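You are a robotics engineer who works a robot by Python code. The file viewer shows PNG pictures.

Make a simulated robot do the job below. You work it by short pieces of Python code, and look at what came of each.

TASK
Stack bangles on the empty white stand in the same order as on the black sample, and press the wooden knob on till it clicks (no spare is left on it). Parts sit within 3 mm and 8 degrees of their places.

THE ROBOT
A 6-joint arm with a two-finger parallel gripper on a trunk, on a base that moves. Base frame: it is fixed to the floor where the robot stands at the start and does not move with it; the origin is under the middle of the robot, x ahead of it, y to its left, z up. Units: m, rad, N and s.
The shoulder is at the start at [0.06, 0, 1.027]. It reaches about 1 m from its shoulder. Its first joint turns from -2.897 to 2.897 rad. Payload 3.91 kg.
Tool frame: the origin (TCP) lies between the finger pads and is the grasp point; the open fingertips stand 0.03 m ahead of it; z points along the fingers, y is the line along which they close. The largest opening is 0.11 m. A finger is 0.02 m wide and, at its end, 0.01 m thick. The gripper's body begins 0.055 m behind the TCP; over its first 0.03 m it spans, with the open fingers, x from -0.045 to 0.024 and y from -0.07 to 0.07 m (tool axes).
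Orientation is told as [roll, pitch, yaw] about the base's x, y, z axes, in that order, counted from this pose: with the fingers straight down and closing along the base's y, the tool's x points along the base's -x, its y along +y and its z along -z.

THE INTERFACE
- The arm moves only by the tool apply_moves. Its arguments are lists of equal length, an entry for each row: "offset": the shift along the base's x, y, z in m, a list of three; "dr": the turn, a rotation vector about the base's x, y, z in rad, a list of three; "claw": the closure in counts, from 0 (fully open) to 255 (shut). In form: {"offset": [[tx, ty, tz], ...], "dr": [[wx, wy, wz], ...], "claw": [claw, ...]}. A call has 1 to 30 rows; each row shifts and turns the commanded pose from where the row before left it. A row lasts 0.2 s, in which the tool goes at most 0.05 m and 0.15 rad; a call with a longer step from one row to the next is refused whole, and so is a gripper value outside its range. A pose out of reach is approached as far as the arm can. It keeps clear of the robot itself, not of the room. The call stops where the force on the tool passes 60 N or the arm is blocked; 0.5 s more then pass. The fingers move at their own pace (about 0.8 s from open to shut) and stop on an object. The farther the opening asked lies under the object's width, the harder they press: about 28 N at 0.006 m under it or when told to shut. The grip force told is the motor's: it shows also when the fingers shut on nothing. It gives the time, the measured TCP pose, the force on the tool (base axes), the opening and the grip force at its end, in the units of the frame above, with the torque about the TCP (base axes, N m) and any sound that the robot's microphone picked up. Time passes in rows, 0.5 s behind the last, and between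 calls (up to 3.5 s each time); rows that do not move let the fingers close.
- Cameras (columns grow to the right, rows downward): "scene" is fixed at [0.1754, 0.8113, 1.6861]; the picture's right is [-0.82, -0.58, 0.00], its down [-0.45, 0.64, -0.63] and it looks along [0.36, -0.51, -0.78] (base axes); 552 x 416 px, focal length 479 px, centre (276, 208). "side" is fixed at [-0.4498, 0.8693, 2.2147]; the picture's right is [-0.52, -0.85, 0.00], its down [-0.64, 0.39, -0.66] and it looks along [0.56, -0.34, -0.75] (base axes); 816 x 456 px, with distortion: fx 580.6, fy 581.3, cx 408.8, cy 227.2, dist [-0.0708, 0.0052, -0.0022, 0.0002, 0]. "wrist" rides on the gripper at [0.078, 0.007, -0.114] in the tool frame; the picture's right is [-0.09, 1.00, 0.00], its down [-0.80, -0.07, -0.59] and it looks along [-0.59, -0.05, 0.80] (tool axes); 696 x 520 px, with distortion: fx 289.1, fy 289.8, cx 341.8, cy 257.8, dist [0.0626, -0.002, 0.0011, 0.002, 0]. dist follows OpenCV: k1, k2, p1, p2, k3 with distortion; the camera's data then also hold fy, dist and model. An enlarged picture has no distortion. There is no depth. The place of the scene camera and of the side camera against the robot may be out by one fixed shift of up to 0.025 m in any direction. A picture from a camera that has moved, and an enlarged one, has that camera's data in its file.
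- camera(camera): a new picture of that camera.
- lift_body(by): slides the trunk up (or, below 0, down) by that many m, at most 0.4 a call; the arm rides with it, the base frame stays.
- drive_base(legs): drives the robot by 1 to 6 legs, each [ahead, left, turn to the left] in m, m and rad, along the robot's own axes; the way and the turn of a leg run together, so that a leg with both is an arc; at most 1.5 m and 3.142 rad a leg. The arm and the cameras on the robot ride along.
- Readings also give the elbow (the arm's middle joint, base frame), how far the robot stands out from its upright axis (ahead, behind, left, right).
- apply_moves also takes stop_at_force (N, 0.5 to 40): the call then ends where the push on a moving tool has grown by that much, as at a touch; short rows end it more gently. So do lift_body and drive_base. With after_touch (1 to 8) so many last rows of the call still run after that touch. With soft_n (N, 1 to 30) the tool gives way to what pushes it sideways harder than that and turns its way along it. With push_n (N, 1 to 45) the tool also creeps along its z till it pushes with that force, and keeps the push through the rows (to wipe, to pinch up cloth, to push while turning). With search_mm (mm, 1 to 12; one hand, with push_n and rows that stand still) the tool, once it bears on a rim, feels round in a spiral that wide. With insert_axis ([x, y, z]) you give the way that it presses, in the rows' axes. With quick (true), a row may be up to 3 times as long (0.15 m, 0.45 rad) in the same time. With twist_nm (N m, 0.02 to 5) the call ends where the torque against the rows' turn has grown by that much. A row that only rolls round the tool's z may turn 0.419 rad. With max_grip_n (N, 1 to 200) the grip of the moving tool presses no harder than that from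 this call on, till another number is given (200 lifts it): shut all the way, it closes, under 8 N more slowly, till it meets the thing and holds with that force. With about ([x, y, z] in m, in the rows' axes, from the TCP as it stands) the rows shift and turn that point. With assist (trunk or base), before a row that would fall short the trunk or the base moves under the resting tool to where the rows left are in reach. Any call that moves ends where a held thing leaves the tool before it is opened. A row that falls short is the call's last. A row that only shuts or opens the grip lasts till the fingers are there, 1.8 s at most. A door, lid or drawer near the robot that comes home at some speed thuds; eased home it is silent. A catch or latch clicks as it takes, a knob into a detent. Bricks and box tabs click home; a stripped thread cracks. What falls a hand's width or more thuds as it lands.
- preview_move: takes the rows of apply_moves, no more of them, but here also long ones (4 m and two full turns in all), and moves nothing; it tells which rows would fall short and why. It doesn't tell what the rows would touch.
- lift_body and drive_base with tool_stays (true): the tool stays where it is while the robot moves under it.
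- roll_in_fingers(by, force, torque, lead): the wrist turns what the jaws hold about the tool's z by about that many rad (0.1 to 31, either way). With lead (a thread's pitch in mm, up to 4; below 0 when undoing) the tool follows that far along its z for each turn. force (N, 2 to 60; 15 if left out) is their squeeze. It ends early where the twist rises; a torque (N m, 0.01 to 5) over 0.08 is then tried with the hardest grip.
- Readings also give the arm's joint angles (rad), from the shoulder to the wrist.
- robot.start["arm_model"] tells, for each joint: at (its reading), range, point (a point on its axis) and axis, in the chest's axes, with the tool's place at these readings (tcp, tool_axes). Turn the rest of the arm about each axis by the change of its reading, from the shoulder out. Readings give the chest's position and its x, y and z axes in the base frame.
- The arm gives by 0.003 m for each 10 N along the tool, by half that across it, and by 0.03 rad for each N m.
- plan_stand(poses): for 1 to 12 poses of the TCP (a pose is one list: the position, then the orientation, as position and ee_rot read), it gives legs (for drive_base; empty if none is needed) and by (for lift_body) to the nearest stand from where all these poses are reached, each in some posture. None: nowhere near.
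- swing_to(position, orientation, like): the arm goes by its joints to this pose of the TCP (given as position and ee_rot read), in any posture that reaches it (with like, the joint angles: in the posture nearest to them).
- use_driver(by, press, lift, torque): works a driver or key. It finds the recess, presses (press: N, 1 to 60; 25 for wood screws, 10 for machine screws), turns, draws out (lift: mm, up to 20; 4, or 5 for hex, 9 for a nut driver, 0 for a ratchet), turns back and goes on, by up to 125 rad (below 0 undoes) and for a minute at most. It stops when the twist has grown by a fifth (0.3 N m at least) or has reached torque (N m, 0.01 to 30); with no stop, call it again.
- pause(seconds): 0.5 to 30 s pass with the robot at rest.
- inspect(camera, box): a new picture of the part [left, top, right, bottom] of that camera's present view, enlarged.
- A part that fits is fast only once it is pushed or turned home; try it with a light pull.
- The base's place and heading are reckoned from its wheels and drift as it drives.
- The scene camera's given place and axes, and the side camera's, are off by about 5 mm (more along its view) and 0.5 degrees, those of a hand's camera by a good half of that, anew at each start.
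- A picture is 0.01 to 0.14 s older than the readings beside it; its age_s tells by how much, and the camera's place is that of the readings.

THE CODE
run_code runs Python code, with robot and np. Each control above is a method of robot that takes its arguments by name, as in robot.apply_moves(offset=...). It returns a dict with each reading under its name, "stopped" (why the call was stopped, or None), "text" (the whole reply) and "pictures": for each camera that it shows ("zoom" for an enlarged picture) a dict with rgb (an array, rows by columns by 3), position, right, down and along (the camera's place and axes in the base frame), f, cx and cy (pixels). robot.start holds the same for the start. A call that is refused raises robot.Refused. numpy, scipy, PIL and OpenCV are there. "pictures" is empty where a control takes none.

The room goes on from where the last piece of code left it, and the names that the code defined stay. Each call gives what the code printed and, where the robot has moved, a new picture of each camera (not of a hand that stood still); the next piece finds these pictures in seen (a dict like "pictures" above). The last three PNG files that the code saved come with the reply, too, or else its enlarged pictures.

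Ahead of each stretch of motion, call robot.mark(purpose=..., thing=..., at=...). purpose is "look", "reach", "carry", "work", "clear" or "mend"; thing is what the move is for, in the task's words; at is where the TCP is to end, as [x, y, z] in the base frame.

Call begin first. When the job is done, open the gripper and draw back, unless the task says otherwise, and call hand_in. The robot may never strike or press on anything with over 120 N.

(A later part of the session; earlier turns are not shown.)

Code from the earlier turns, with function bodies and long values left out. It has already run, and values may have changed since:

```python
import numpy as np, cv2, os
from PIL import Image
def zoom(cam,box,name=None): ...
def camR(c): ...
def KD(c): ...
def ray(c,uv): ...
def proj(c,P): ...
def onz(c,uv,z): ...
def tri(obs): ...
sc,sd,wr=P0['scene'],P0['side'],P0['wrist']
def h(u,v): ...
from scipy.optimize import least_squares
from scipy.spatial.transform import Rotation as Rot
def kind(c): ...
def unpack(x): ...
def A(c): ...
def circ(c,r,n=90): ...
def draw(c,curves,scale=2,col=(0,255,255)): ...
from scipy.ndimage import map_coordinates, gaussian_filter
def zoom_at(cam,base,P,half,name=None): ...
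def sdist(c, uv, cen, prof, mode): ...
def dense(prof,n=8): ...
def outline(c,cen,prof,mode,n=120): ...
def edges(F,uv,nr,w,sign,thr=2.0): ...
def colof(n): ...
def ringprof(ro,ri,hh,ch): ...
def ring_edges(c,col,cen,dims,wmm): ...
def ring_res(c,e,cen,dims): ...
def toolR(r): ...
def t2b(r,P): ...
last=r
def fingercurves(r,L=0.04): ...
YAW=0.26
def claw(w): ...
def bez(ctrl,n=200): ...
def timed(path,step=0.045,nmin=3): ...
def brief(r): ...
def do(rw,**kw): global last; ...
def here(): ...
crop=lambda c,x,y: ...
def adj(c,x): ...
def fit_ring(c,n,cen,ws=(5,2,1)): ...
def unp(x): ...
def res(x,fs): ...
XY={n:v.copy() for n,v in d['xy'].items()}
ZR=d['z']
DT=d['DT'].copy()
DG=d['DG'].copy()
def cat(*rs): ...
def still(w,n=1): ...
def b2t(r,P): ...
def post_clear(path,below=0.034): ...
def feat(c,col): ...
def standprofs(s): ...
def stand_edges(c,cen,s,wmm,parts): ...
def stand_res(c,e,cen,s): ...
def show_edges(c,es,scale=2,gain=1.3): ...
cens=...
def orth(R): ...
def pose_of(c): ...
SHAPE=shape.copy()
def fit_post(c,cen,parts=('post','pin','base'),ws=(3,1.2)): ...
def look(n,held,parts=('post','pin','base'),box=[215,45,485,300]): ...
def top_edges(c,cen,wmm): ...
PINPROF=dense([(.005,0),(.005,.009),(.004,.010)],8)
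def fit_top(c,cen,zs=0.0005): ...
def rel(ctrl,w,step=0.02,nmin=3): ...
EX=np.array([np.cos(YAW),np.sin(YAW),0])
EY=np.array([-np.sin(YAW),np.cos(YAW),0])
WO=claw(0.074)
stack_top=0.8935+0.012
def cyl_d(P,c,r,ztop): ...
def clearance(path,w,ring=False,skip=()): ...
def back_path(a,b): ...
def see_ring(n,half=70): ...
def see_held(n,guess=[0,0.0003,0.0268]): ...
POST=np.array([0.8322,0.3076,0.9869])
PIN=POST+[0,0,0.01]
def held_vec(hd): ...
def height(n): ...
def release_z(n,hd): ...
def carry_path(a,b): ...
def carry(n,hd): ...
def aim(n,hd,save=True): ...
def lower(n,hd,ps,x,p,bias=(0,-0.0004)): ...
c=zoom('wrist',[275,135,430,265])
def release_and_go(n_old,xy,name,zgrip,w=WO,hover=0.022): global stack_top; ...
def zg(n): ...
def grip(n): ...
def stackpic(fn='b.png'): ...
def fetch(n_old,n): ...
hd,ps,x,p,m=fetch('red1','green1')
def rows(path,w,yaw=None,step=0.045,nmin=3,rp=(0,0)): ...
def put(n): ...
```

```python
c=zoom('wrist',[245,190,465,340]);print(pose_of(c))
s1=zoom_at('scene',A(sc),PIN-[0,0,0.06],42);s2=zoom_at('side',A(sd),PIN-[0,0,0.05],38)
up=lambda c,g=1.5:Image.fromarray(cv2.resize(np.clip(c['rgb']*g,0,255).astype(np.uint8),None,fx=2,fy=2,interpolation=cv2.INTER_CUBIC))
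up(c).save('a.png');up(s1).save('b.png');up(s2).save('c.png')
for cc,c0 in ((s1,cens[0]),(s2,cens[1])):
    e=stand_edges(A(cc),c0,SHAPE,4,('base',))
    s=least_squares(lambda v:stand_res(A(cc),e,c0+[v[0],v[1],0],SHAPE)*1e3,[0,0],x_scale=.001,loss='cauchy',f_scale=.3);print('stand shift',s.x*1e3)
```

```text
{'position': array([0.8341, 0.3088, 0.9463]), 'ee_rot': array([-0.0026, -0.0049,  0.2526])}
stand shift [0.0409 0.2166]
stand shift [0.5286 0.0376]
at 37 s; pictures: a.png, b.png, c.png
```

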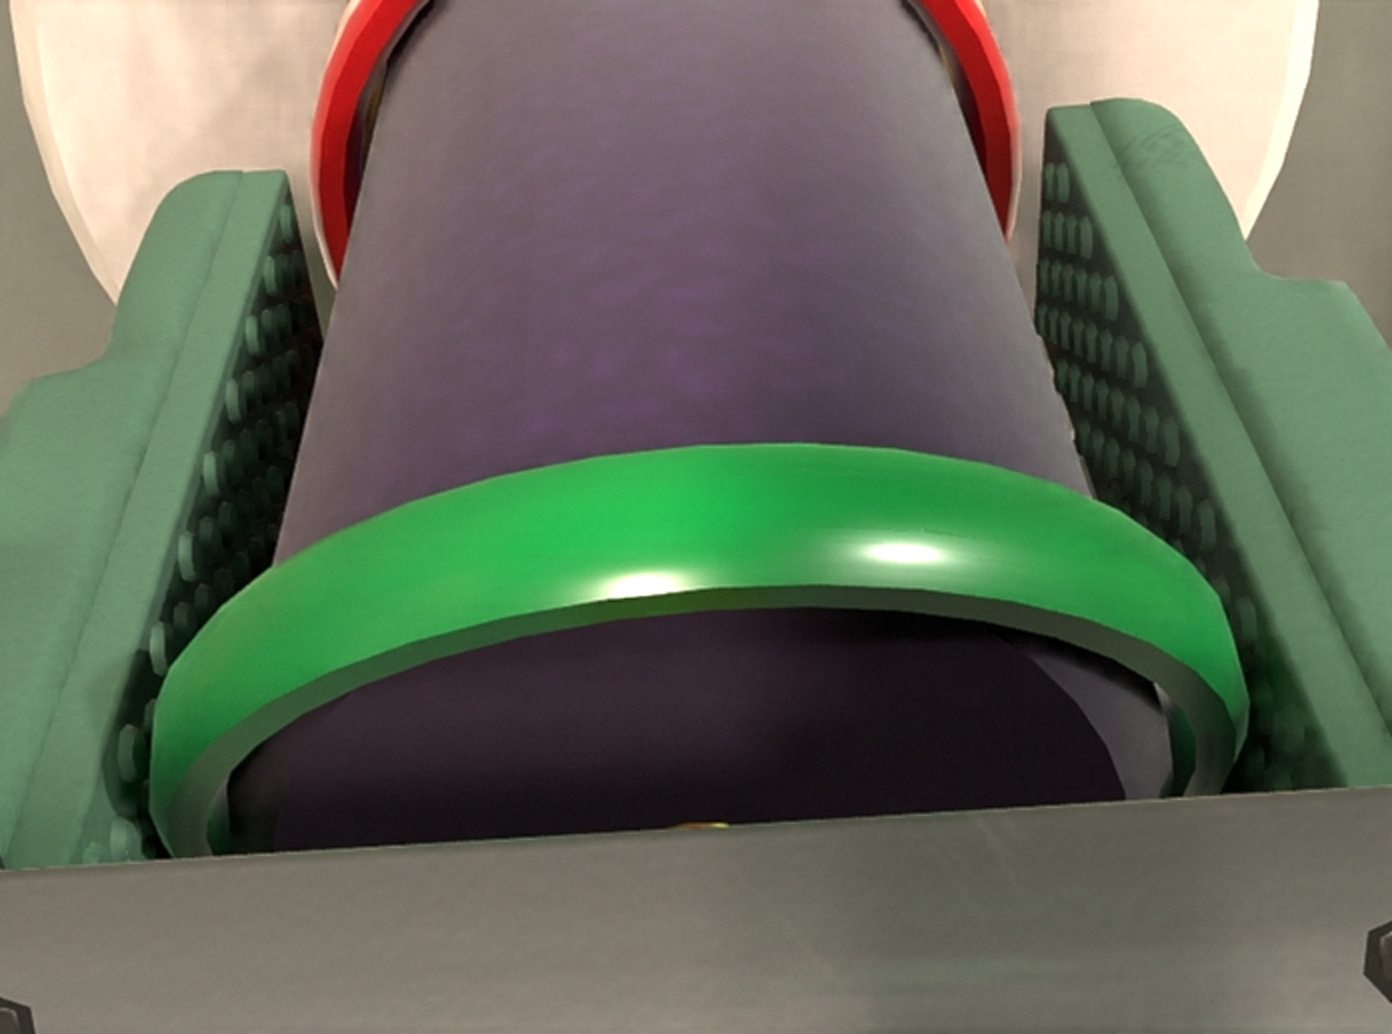

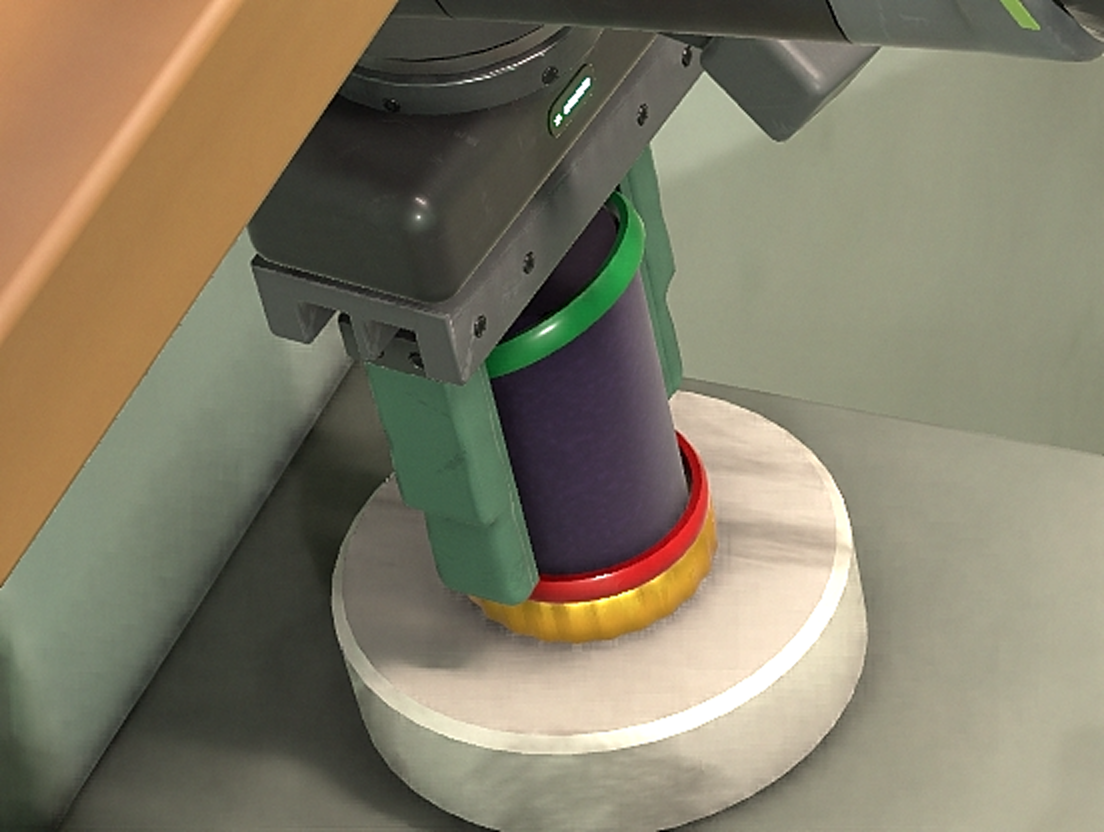

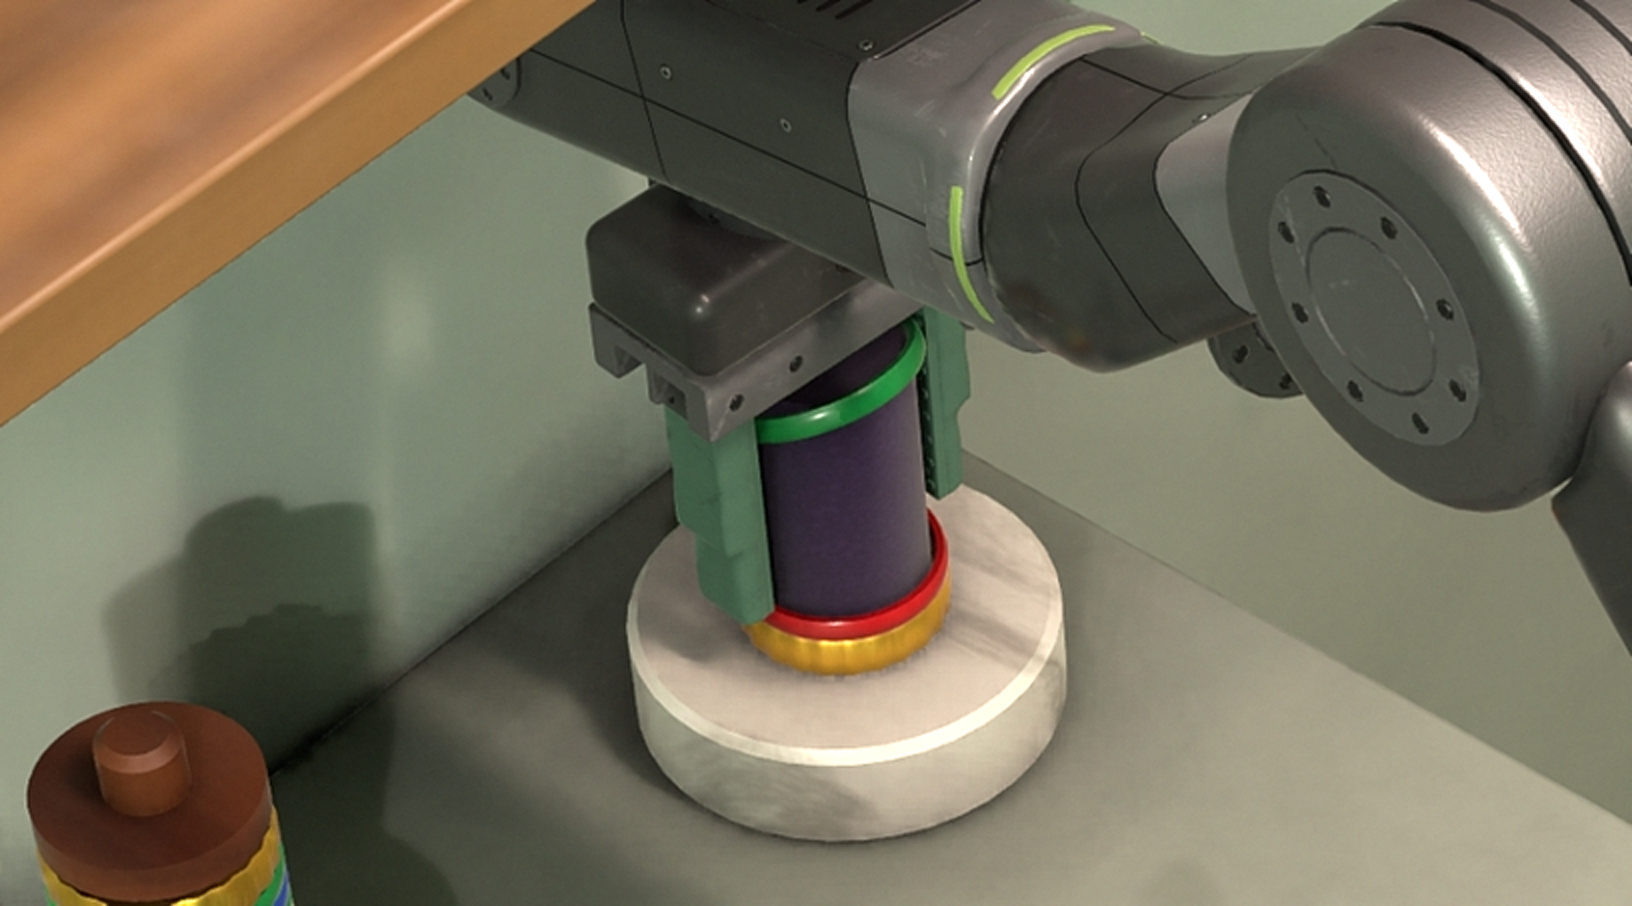

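```python
robot.mark(purpose='mend',thing='green bangle',at=here().tolist())
do(still(claw(0.068),1))
c=zoom('wrist',[245,140,465,340]);ps=pose_of(c);print(ps)
s1=zoom_at('scene',A(sc),PIN-[0,0,0.06],42)
```

```text
{'time_s': 38.6, 'position': [0.8328, 0.3094, 0.9469], 'ee_rot': [-0.001, -0.003, 0.253], 'contact_force': [0.3, -0.4, -0.8], 'wrist_torque': [0.01, -0.01, -0.06], 'gripper_width': 0.0678, 'finger_force': 0.0, 'elbow': [0.483, 0.2958, 1.2833], 'chest position': [0.0891, 0.2022, 1.0279], 'stopped': None}
  >> mean force: [-0.25, 0.89, -0.2]
  >> joints allow a turn about the tool's z of: [2.967, -2.967]
{'position': array([0.8321, 0.3077, 0.9474]), 'ee_rot': array([-0.0028, -0.0033,  0.2519])}
at 39 s; pictures: scene, wrist, side, 132_zoom.png, 133_zoom.png
```

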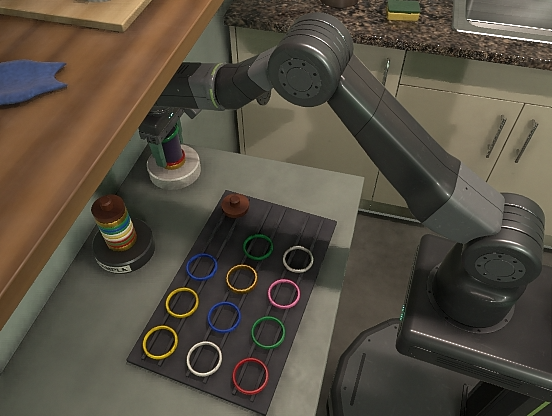

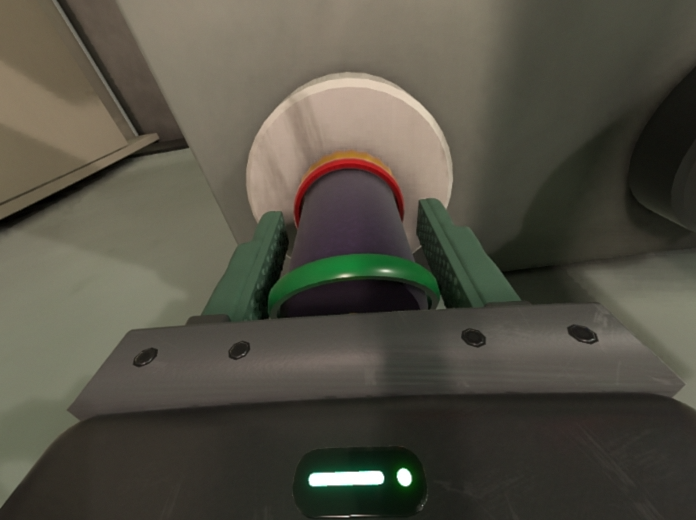

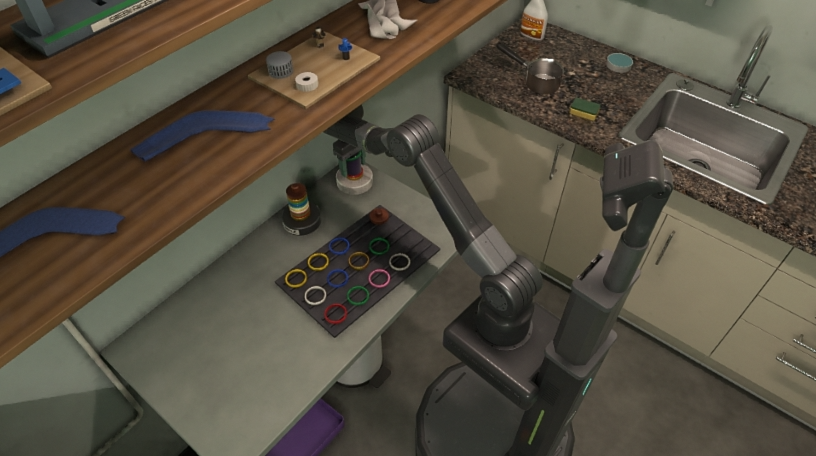

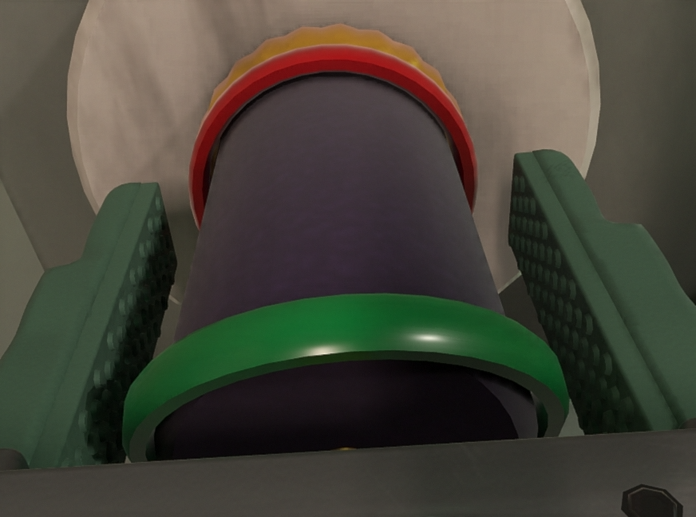

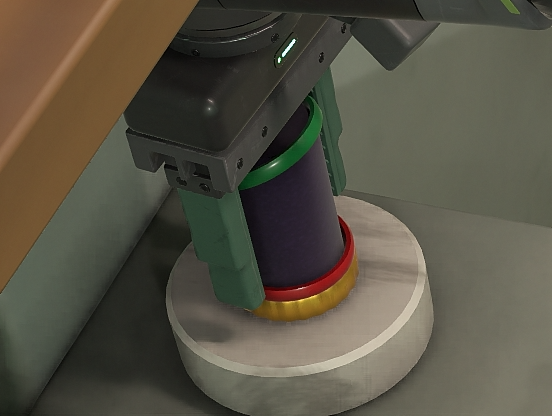

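```python
def tiltR(a): return Rot.from_rotvec(a[0]*EY+a[1]*EX).as_matrix()   # a[0]>0: far side low
def in_ring(c,x):
    R=tiltR(x[3:5]);o=dict(c);o['position']=(c['position']-x[:3])@R
    for k in('right','down','along'):o[k]=c[k]@R
    return o
O3=np.zeros(3)
def fit_tilt(cs,n,x0,ws=(4,2,1,0.7)):
    d_=DG if 'gold' in n else DT;x=np.array(x0,float)
    for wmm in ws:
        es=[ring_edges(in_ring(c,x),colof(n),O3,d_,wmm) for c in cs]
        s=least_squares(lambda x:np.concatenate([ring_res(in_ring(c,x),e,O3,d_) for c,e in zip(cs,es)])*1e3,x,x_scale=[.001]*3+[.03]*2,loss='cauchy',f_scale=.3);x=s.x
    return x,es,float(np.median(abs(s.fun)))
def tcirc(x): return [x[:3]+circ([0,0,z],r,70)@tiltR(x[3:]).T for r,z in((.0262,.003),(.0291,-.003))]
best=None
for t0 in(0.25,0.35,0.45):
    for z0 in(0.977,0.980):
        xx,es,m=fit_tilt([A(c),A(s1)],'green1',[0.832,0.3076,z0,t0,0]);print(xx,m,[len(e[0])+len(e[1]) for e in es])
        if best is None or m<best[1]:best=(xx,m)
xx=best[0]
Image.fromarray(draw(A(c),tcirc(xx),1)).save('a.png');Image.fromarray(draw(A(s1),tcirc(xx),2)).save('b.png')
```

```text
[ 0.8331  0.3086  0.9768  0.3497 -0.0149] 0.1964634332341647 [95, 96]
[ 0.8342  0.3072  0.9768  0.3289 -0.0524] 0.20711553248245473 [91, 98]
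[ 0.8331  0.3086  0.9768  0.3483 -0.0146] 0.18153518289140344 [95, 96]
[ 0.8342  0.3072  0.9768  0.3284 -0.0523] 0.19949469779669687 [91, 98]
[0.8319 0.3081 0.9753 0.4337 0.0054] 0.22397141131458126 [101, 99]
[0.8319 0.308  0.9754 0.4341 0.0036] 0.24348555314009263 [100, 100]
at 39 s; pictures: a.png, b.png
```

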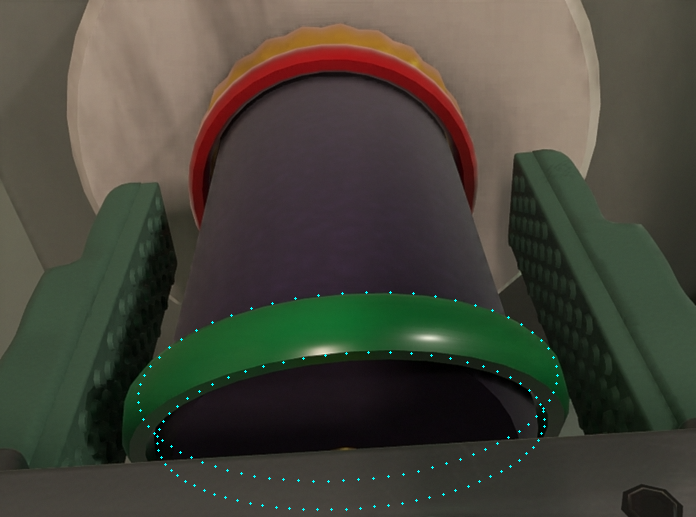

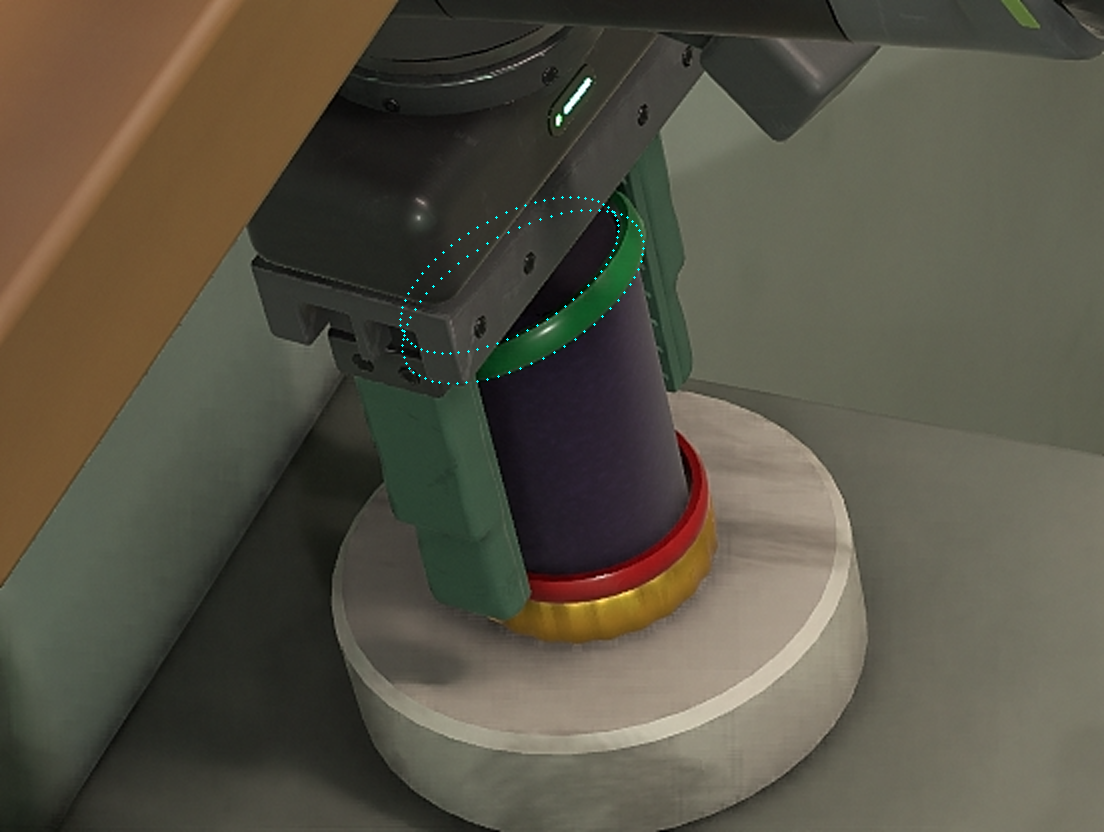

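```python
robot.mark(purpose='mend',thing='green bangle',at=[0.8326,0.308,1.0015])
do(rel([[0.0003,0,0.0545]],claw(0.068),step=0.02))
c=zoom('wrist',[275,155,430,285]);ps=pose_of(c);print(ps)
s1=zoom_at('scene',A(sc),PIN-[0,0,0.03],36);s2=zoom_at('side',A(sd),PIN-[0,0,0.03],36)
for t0 in(0.33,0.42):
    xx,es,m=fit_tilt([A(c)],'green1',[0.8326,0.308,0.9765,t0,0],(3,1.5,1,.7));print(xx,b2t(ps,xx[:3]),m,[len(e[0])+len(e[1]) for e in es])
p,e2,m2=fit_top(A(c),POST);print(p,m2)
Image.fromarray(draw(A(c),tcirc(xx),1)).save('a.png');Image.fromarray(draw(A(s1),tcirc(xx),2)).save('b.png');Image.fromarray(s2['rgb']).save('c.png')
```

```text
{'time_s': 40.2, 'position': [0.8328, 0.3072, 0.9984], 'ee_rot': [-0.001, -0.003, 0.253], 'contact_force': [-0.5, -0.5, 0.3], 'wrist_torque': [0.03, -0.04, 0.0], 'gripper_width': 0.0678, 'finger_force': 0.0, 'elbow': [0.4746, 0.2926, 1.3014], 'chest position': [0.0891, 0.2021, 1.0279], 'stopped': None}
  >> joints allow a turn about the tool's z of: [2.967, -2.967]
{'position': array([0.8312, 0.307 , 0.9991]), 'ee_rot': array([-0.0015, -0.0024,  0.2515])}
[ 0.8312  0.3077  0.9793  0.3888 -0.0327] [-0.0001  0.0007  0.0198] 0.08252583569217861 [136]
[ 0.8312  0.3077  0.9793  0.3891 -0.0326] [-0.0001  0.0007  0.0198] 0.08582537269341897 [136]
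[0.8307 0.3075 0.9874] 0.058665420847527246
at 40 s; pictures: scene, wrist, side, a.png, b.png, c.png
```

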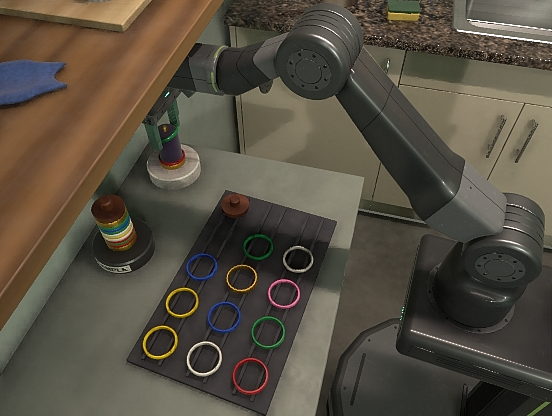

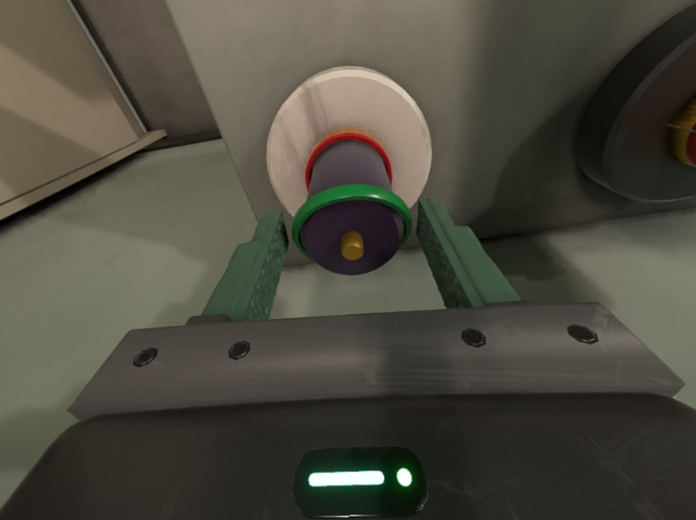

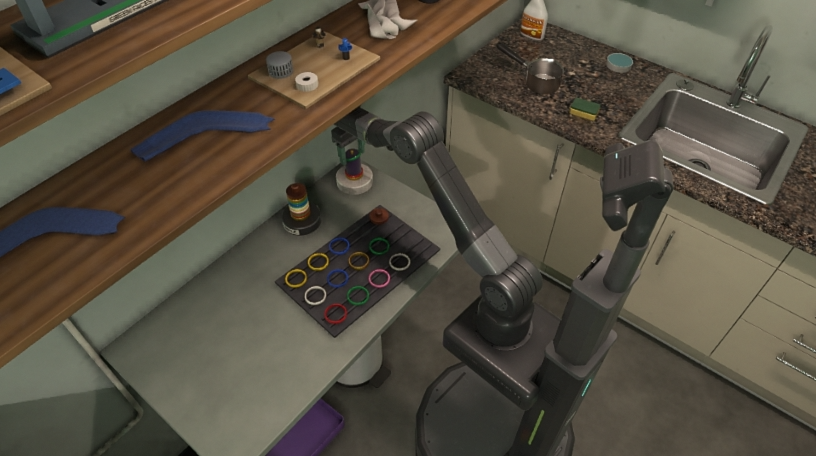

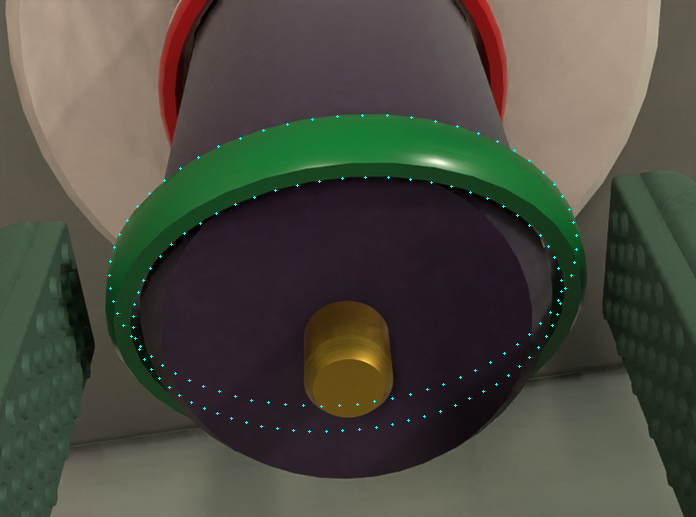

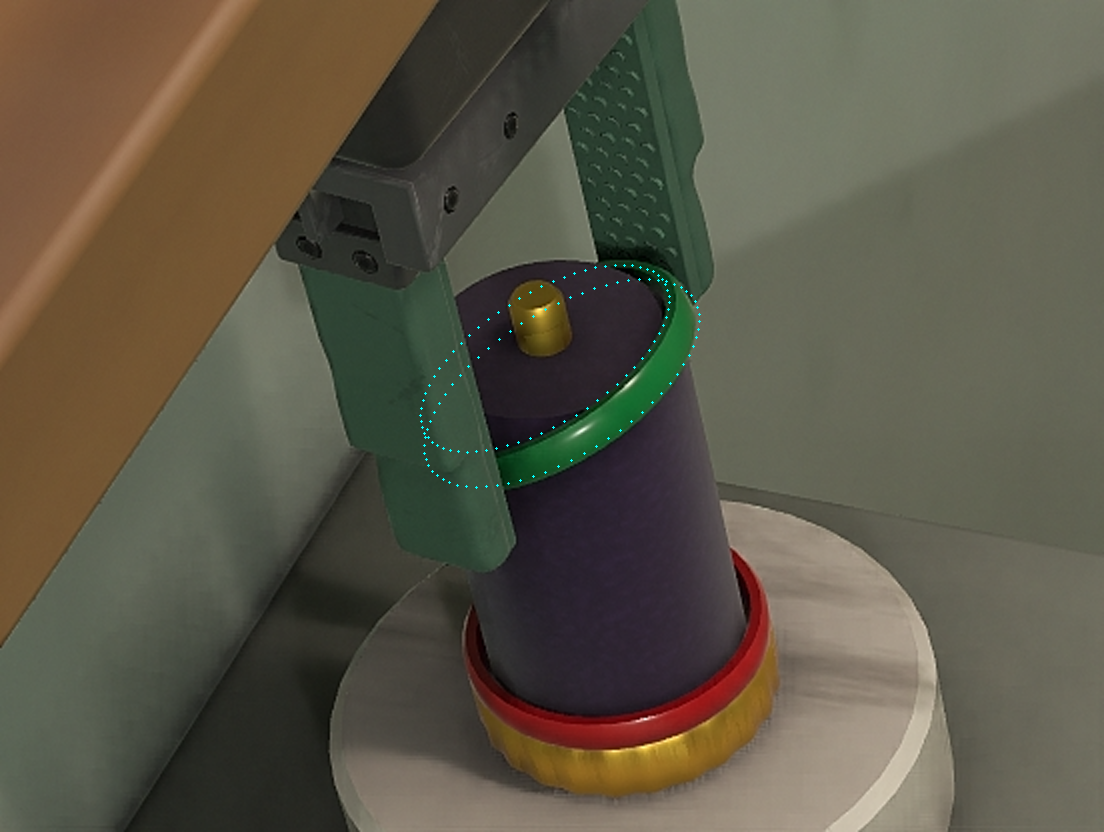

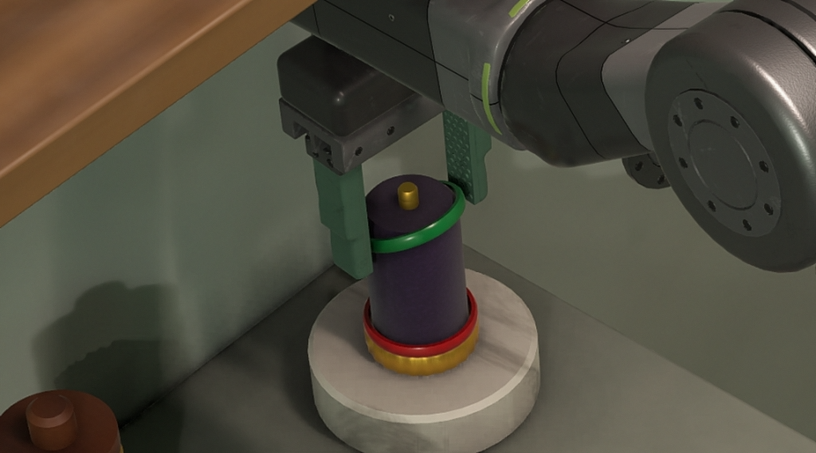

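```python
do(cat(rel([[0,0.0003,0.005]],claw(0.068),nmin=1),still(255,1)),max_grip_n=16)
c=zoom('wrist',[275,155,430,285]);ps=pose_of(c)
xx,es,m=fit_tilt([A(c)],'green1',xx,(3,1.5,1,.7));hd=b2t(ps,xx[:3]);print(xx,hd,m)
assert 0.056<last['gripper_width']<0.062 and m<0.25
n=7;f=np.array([.5,1,1.2,1.2,1.2,1,.5]);f/=f.sum()
rw=dict(offset=(f[:,None]*np.array([-0.0004,-0.0001,0.012])).tolist(),dr=(f[:,None]*(-xx[3]*EY)).tolist(),claw=[255]*n)
do(rw,about=(xx[:3]-ps['position']).tolist(),stop_at_force=10)
c=zoom('wrist',[275,155,430,285]);ps=pose_of(c);print(ps)
x5,es,m=fit_tilt([A(c)],'green1',np.r_[t2b(ps,hd),0,0],(3,1.5,1,.7));print(x5,b2t(ps,x5[:3]),m)
p,e2,m2=fit_top(A(c),POST);print(p,m2,(p-x5[:3])*1e3)
s1=zoom_at('scene',A(sc),PIN-[0,0,0.03],36)
Image.fromarray(draw(A(c),tcirc(x5)+[circ(p,.0219)],1)).save('a.png');Image.fromarray(draw(A(s1),tcirc(x5)+[circ(p,.0219)],2)).save('b.png')
```

```text
{'time_s': 41.8, 'position': [0.8312, 0.3091, 1.0032], 'ee_rot': [0.001, -0.002, 0.254], 'contact_force': [-0.1, 0.2, 0.7], 'wrist_torque': [-0.01, -0.02, 0.05], 'gripper_width': 0.0584, 'finger_force': 16.1, 'elbow': [0.4704, 0.2937, 1.3011], 'chest position': [0.089, 0.2021, 1.0279], 'stopped': None}
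  >> joints allow a turn about the tool's z of: [2.967, -2.967]
[ 0.8317  0.3072  0.979   0.3764 -0.0363] [-0.0014  0.0004  0.0248] 0.0933871582167907
{'time_s': 43.7, 'position': [0.8238, 0.3041, 1.0133], 'ee_rot': [0.004, -0.38, 0.255], 'contact_force': [0.1, 0.0, -0.9], 'wrist_torque': [0.0, -0.01, 0.0], 'gripper_width': 0.0584, 'finger_force': 16.4, 'elbow': [0.4133, 0.2763, 1.3605], 'chest position': [0.0889, 0.2021, 1.0279], 'stopped': None}
  >> joints allow a turn about the tool's z of: [2.967, -2.967]
{'position': array([0.8228, 0.3051, 1.0134]), 'ee_rot': array([ 0.0048, -0.383 ,  0.2525])}
[ 0.8332  0.3083  0.9908 -0.0011 -0.0351] [-0.0015  0.0004  0.025 ] 0.08285299010546421
[0.8327 0.3072 0.9868] 0.09750027279086187 [-0.4869 -1.1098 -3.9382]
at 44 s; pictures: scene, wrist, side, a.png, b.png
```

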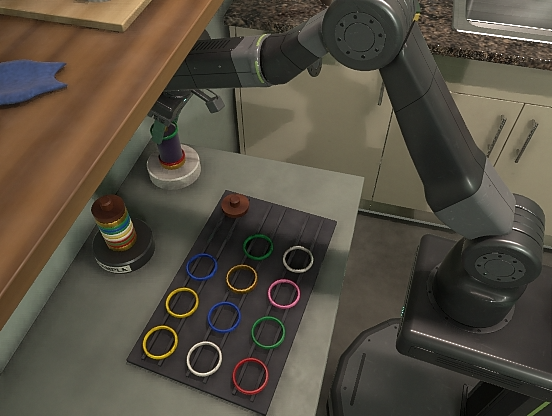

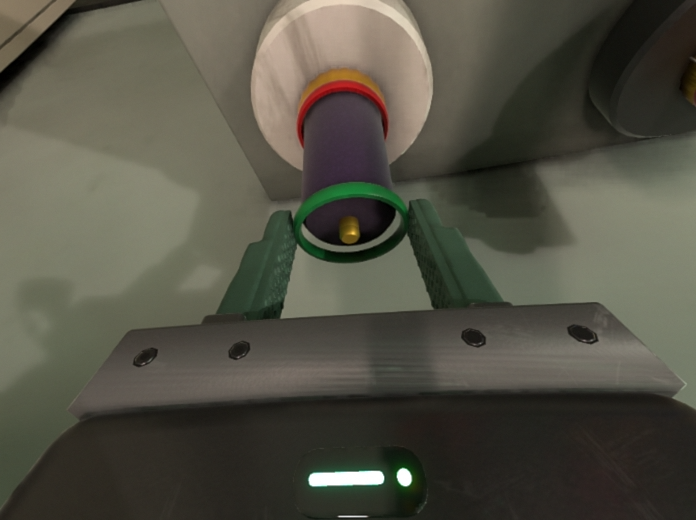

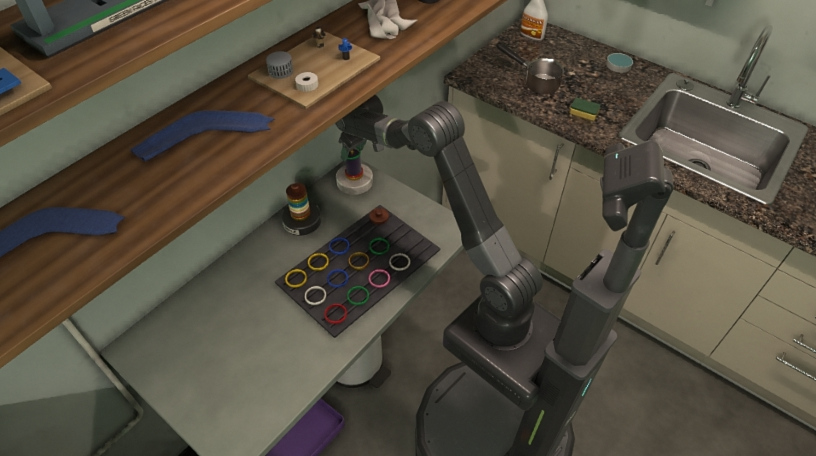

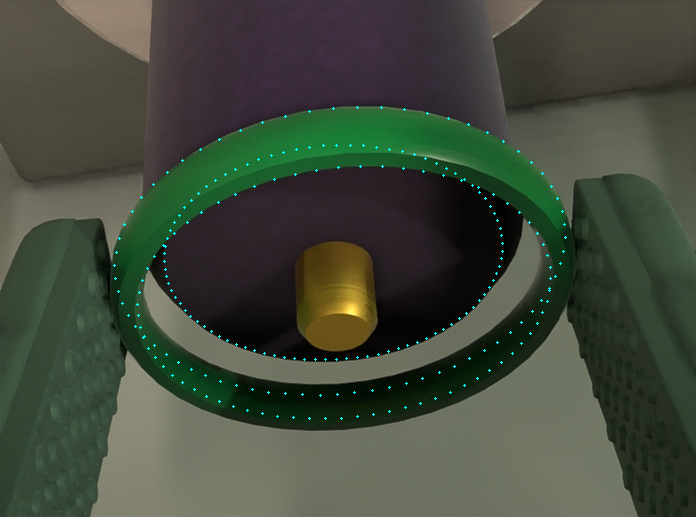

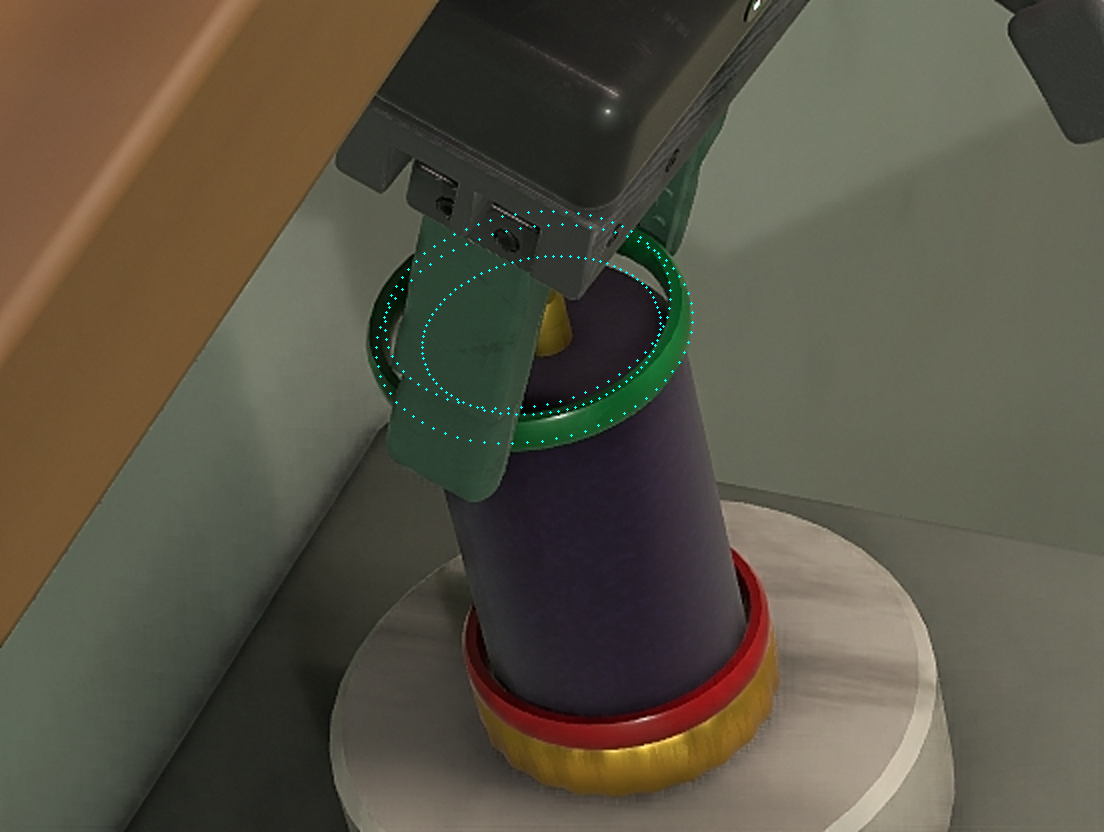

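```python
dxy=np.array([-0.0009,-0.0012])
robot.mark(purpose='mend',thing='green bangle',at=(here()+[*dxy,-0.070]).tolist())
do(rel([[*dxy,-0.001],[*dxy,-0.002],[*dxy,-0.004],[*dxy,-0.070]],255,step=0.012),stop_at_force=3)
c=zoom('wrist',[265,125,440,285]);ps=pose_of(c);print(ps)
s1=zoom_at('scene',A(sc),PIN-[0,0,0.06],42)
```

```text
{'time_s': 45.4, 'position': [0.8218, 0.303, 0.998], 'ee_rot': [0.005, -0.379, 0.255], 'contact_force': [-1.4, -0.4, -1.2], 'wrist_torque': [-0.01, 0.03, 0.03], 'gripper_width': 0.0584, 'finger_force': 16.5, 'elbow': [0.4202, 0.2784, 1.3607], 'chest position': [0.0887, 0.2021, 1.0279], 'stopped': "stopped in row 4: the force on the tool changed by as much as was asked; the commanded pose now lies on the row's line, as far along as the tool got"}
  >> joints allow a turn about the tool's z of: [2.967, -2.967]
  >> stopped in row 4: the force on the tool changed by as much as was asked; the commanded pose now lies on the row's line, as far along as the tool got
{'position': array([0.8214, 0.3041, 0.9972]), 'ee_rot': array([ 0.0072, -0.3794,  0.2535])}
at 45 s; pictures: scene, wrist, side, 147_zoom.png, 148_zoom.png
```

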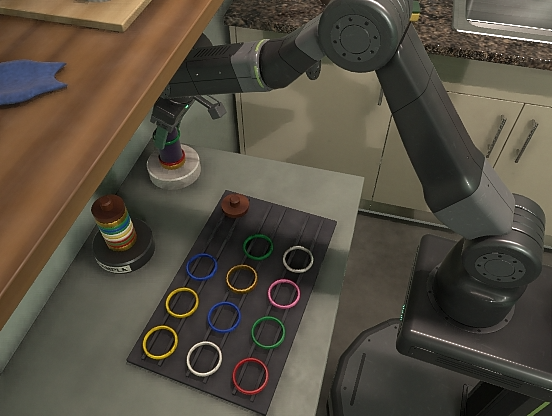

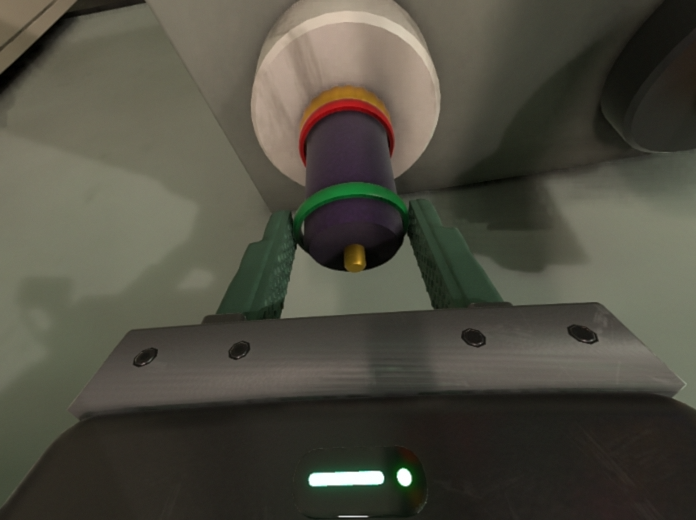

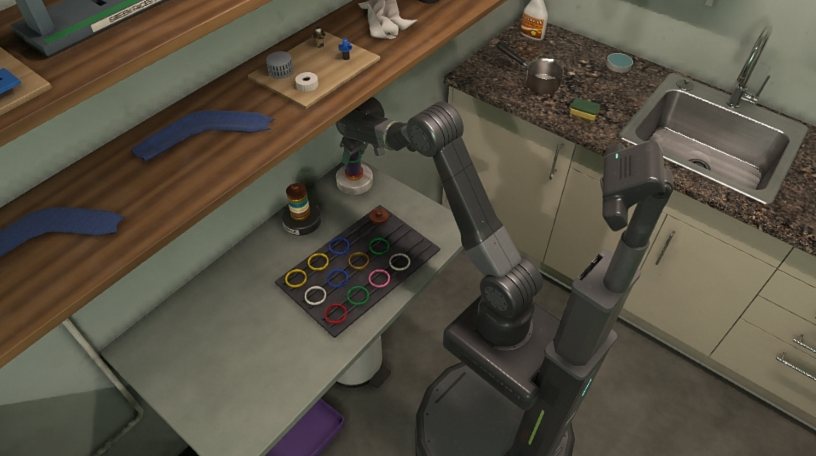

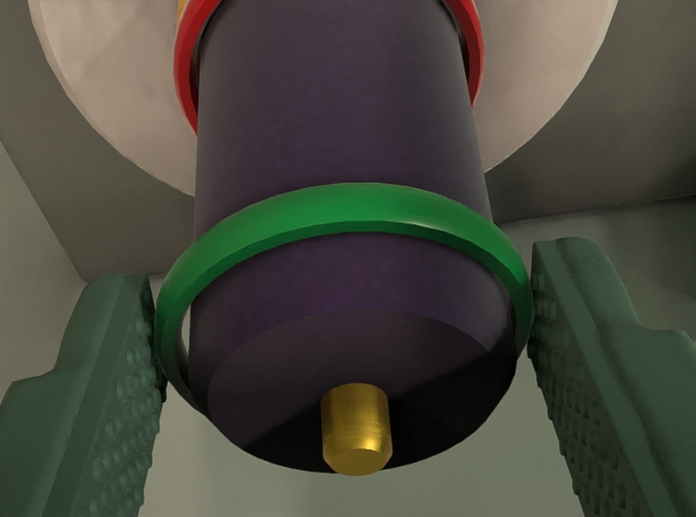

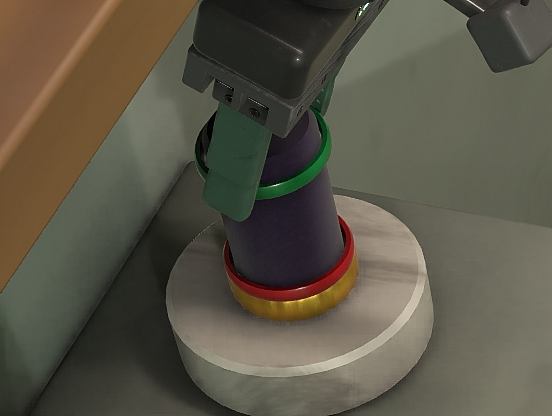

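```python
x5,es,m=fit_tilt([A(c)],'green1',np.r_[t2b(ps,[-0.0015,0.0004,0.025]),0,-.035],(1.5,1,.7));print(x5,b2t(ps,x5[:3]),m)
p,e2,m2=fit_top(A(c),POST);print(p,m2,(p-x5[:3])*1e3,(p-t2b(ps,[-0.0015,0.0004,0.025]))*1e3)
def top_edges2(c,cen,wmm,rt):
    w=max(2,wmm*1e-3*c['f']/np.linalg.norm(c['position']-cen))
    im=c['rgb'].astype(float);F=gaussian_filter(im[...,0]+im[...,1]-2*im[...,2],0.8)
    return edges(gaussian_filter(im.sum(2),1),*outline(c,cen,np.array([(rt,0.)]),'out',100),w,0,thr=1.5),edges(F,*outline(c,cen,PINPROF,'out',60),w,-1,thr=1.5)
for rt in(0.0218,0.022):
    v=p.copy()
    for wmm in(1.5,.7):
        e=top_edges2(A(c),v,wmm,rt)
        s=least_squares(lambda v:np.r_[sdist(A(c),e[0],v,np.array([(rt,0.)]),'out'),sdist(A(c),e[1],v,PINPROF,'out')]*1e3,v,x_scale=.001,loss='cauchy',f_scale=.2);v=s.x
    print(rt,v,np.median(abs(s.fun)))
Image.fromarray(draw(A(c),tcirc(x5)+[circ(p,.0219),circ(p-[0,0,.01],.025)],2)).save('a.png')
```

```text
[ 0.8314  0.3072  0.9745  0.0169 -0.0364] [-0.0013  0.0003  0.025 ] 0.05833204506410991
[0.8317 0.3082 0.987 ] 0.12701673996853585 [ 0.2899  0.9412 12.5433] [ 0.1203  0.831  12.4937]
0.0218 [0.8303 0.3079 0.9883] 0.0646823280895277
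0.022 [0.8313 0.3081 0.9876] 0.0671192009673062
at 45 s; pictures: a.png
```

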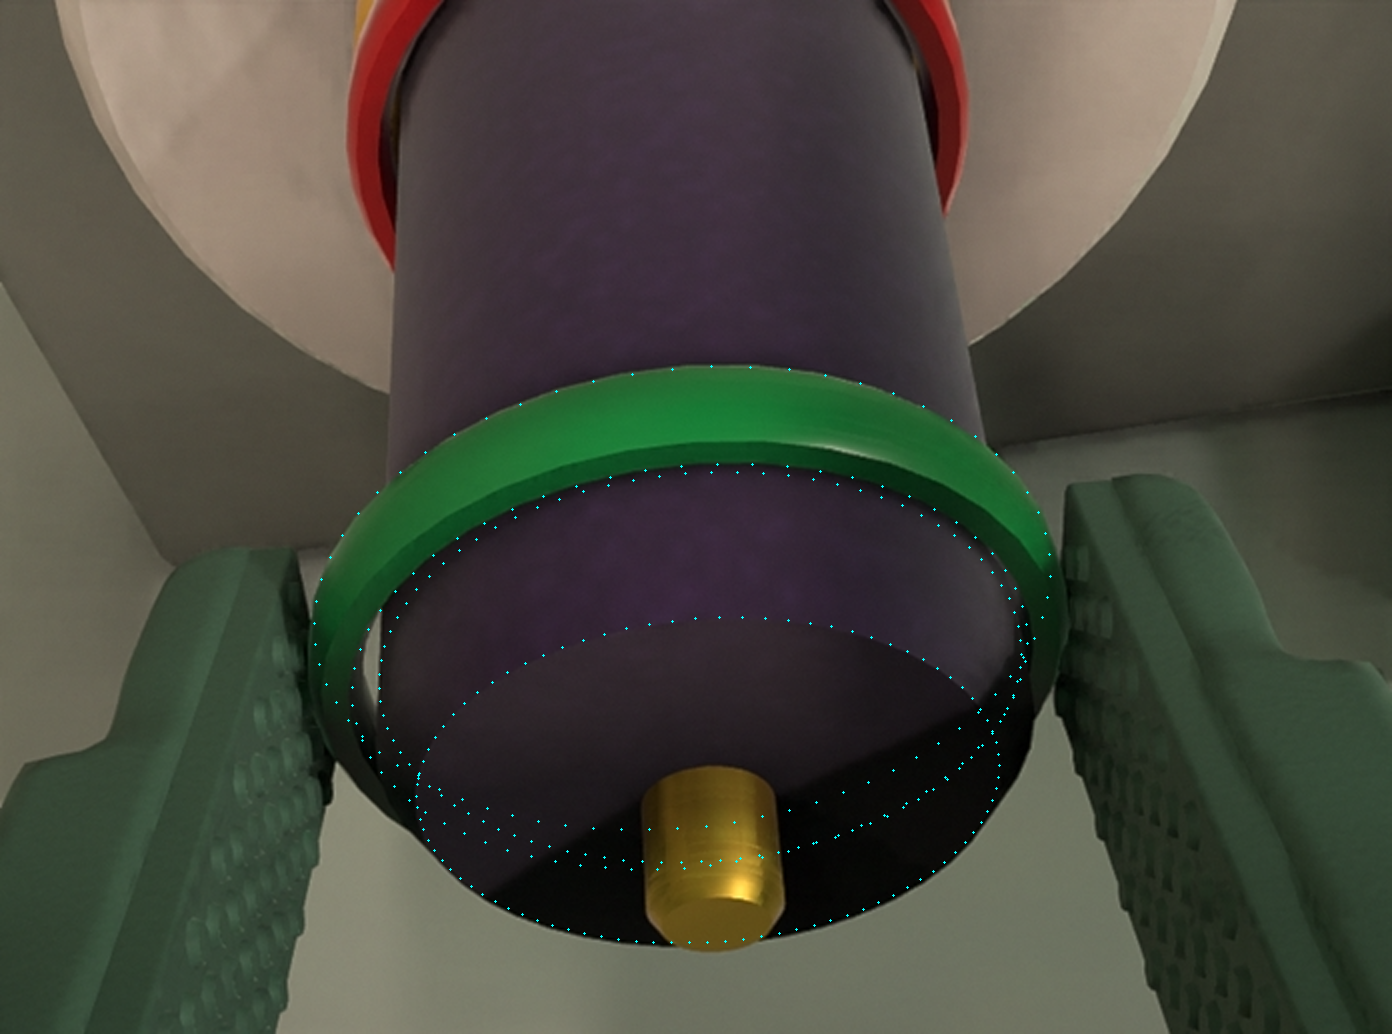

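```python
dxy=np.array([-0.0003,0.0007])
do(rel([[*dxy,-0.001],[*dxy,-0.002],[*dxy,-0.004],[*dxy,-0.054]],255,step=0.012),stop_at_force=5)
c=zoom('wrist',[265,125,440,285]);ps=pose_of(c);print(ps)
s1=zoom_at('scene',A(sc),PIN-[0,0,0.06],42)
```

```text
{'time_s': 48.1, 'position': [0.8211, 0.3045, 0.9413], 'ee_rot': [0.005, -0.379, 0.253], 'contact_force': [-0.7, -0.4, -0.1], 'wrist_torque': [-0.02, 0.01, -0.03], 'gripper_width': 0.0584, 'finger_force': 16.2, 'elbow': [0.4384, 0.2863, 1.3393], 'chest position': [0.0888, 0.2021, 1.0279], 'stopped': None}
  >> joints allow a turn about the tool's z of: [2.967, -2.967]
{'position': array([0.8203, 0.3042, 0.9404]), 'ee_rot': array([ 0.0059, -0.3792,  0.2521])}
at 48 s; pictures: scene, wrist, side, 151_zoom.png, 152_zoom.png
```

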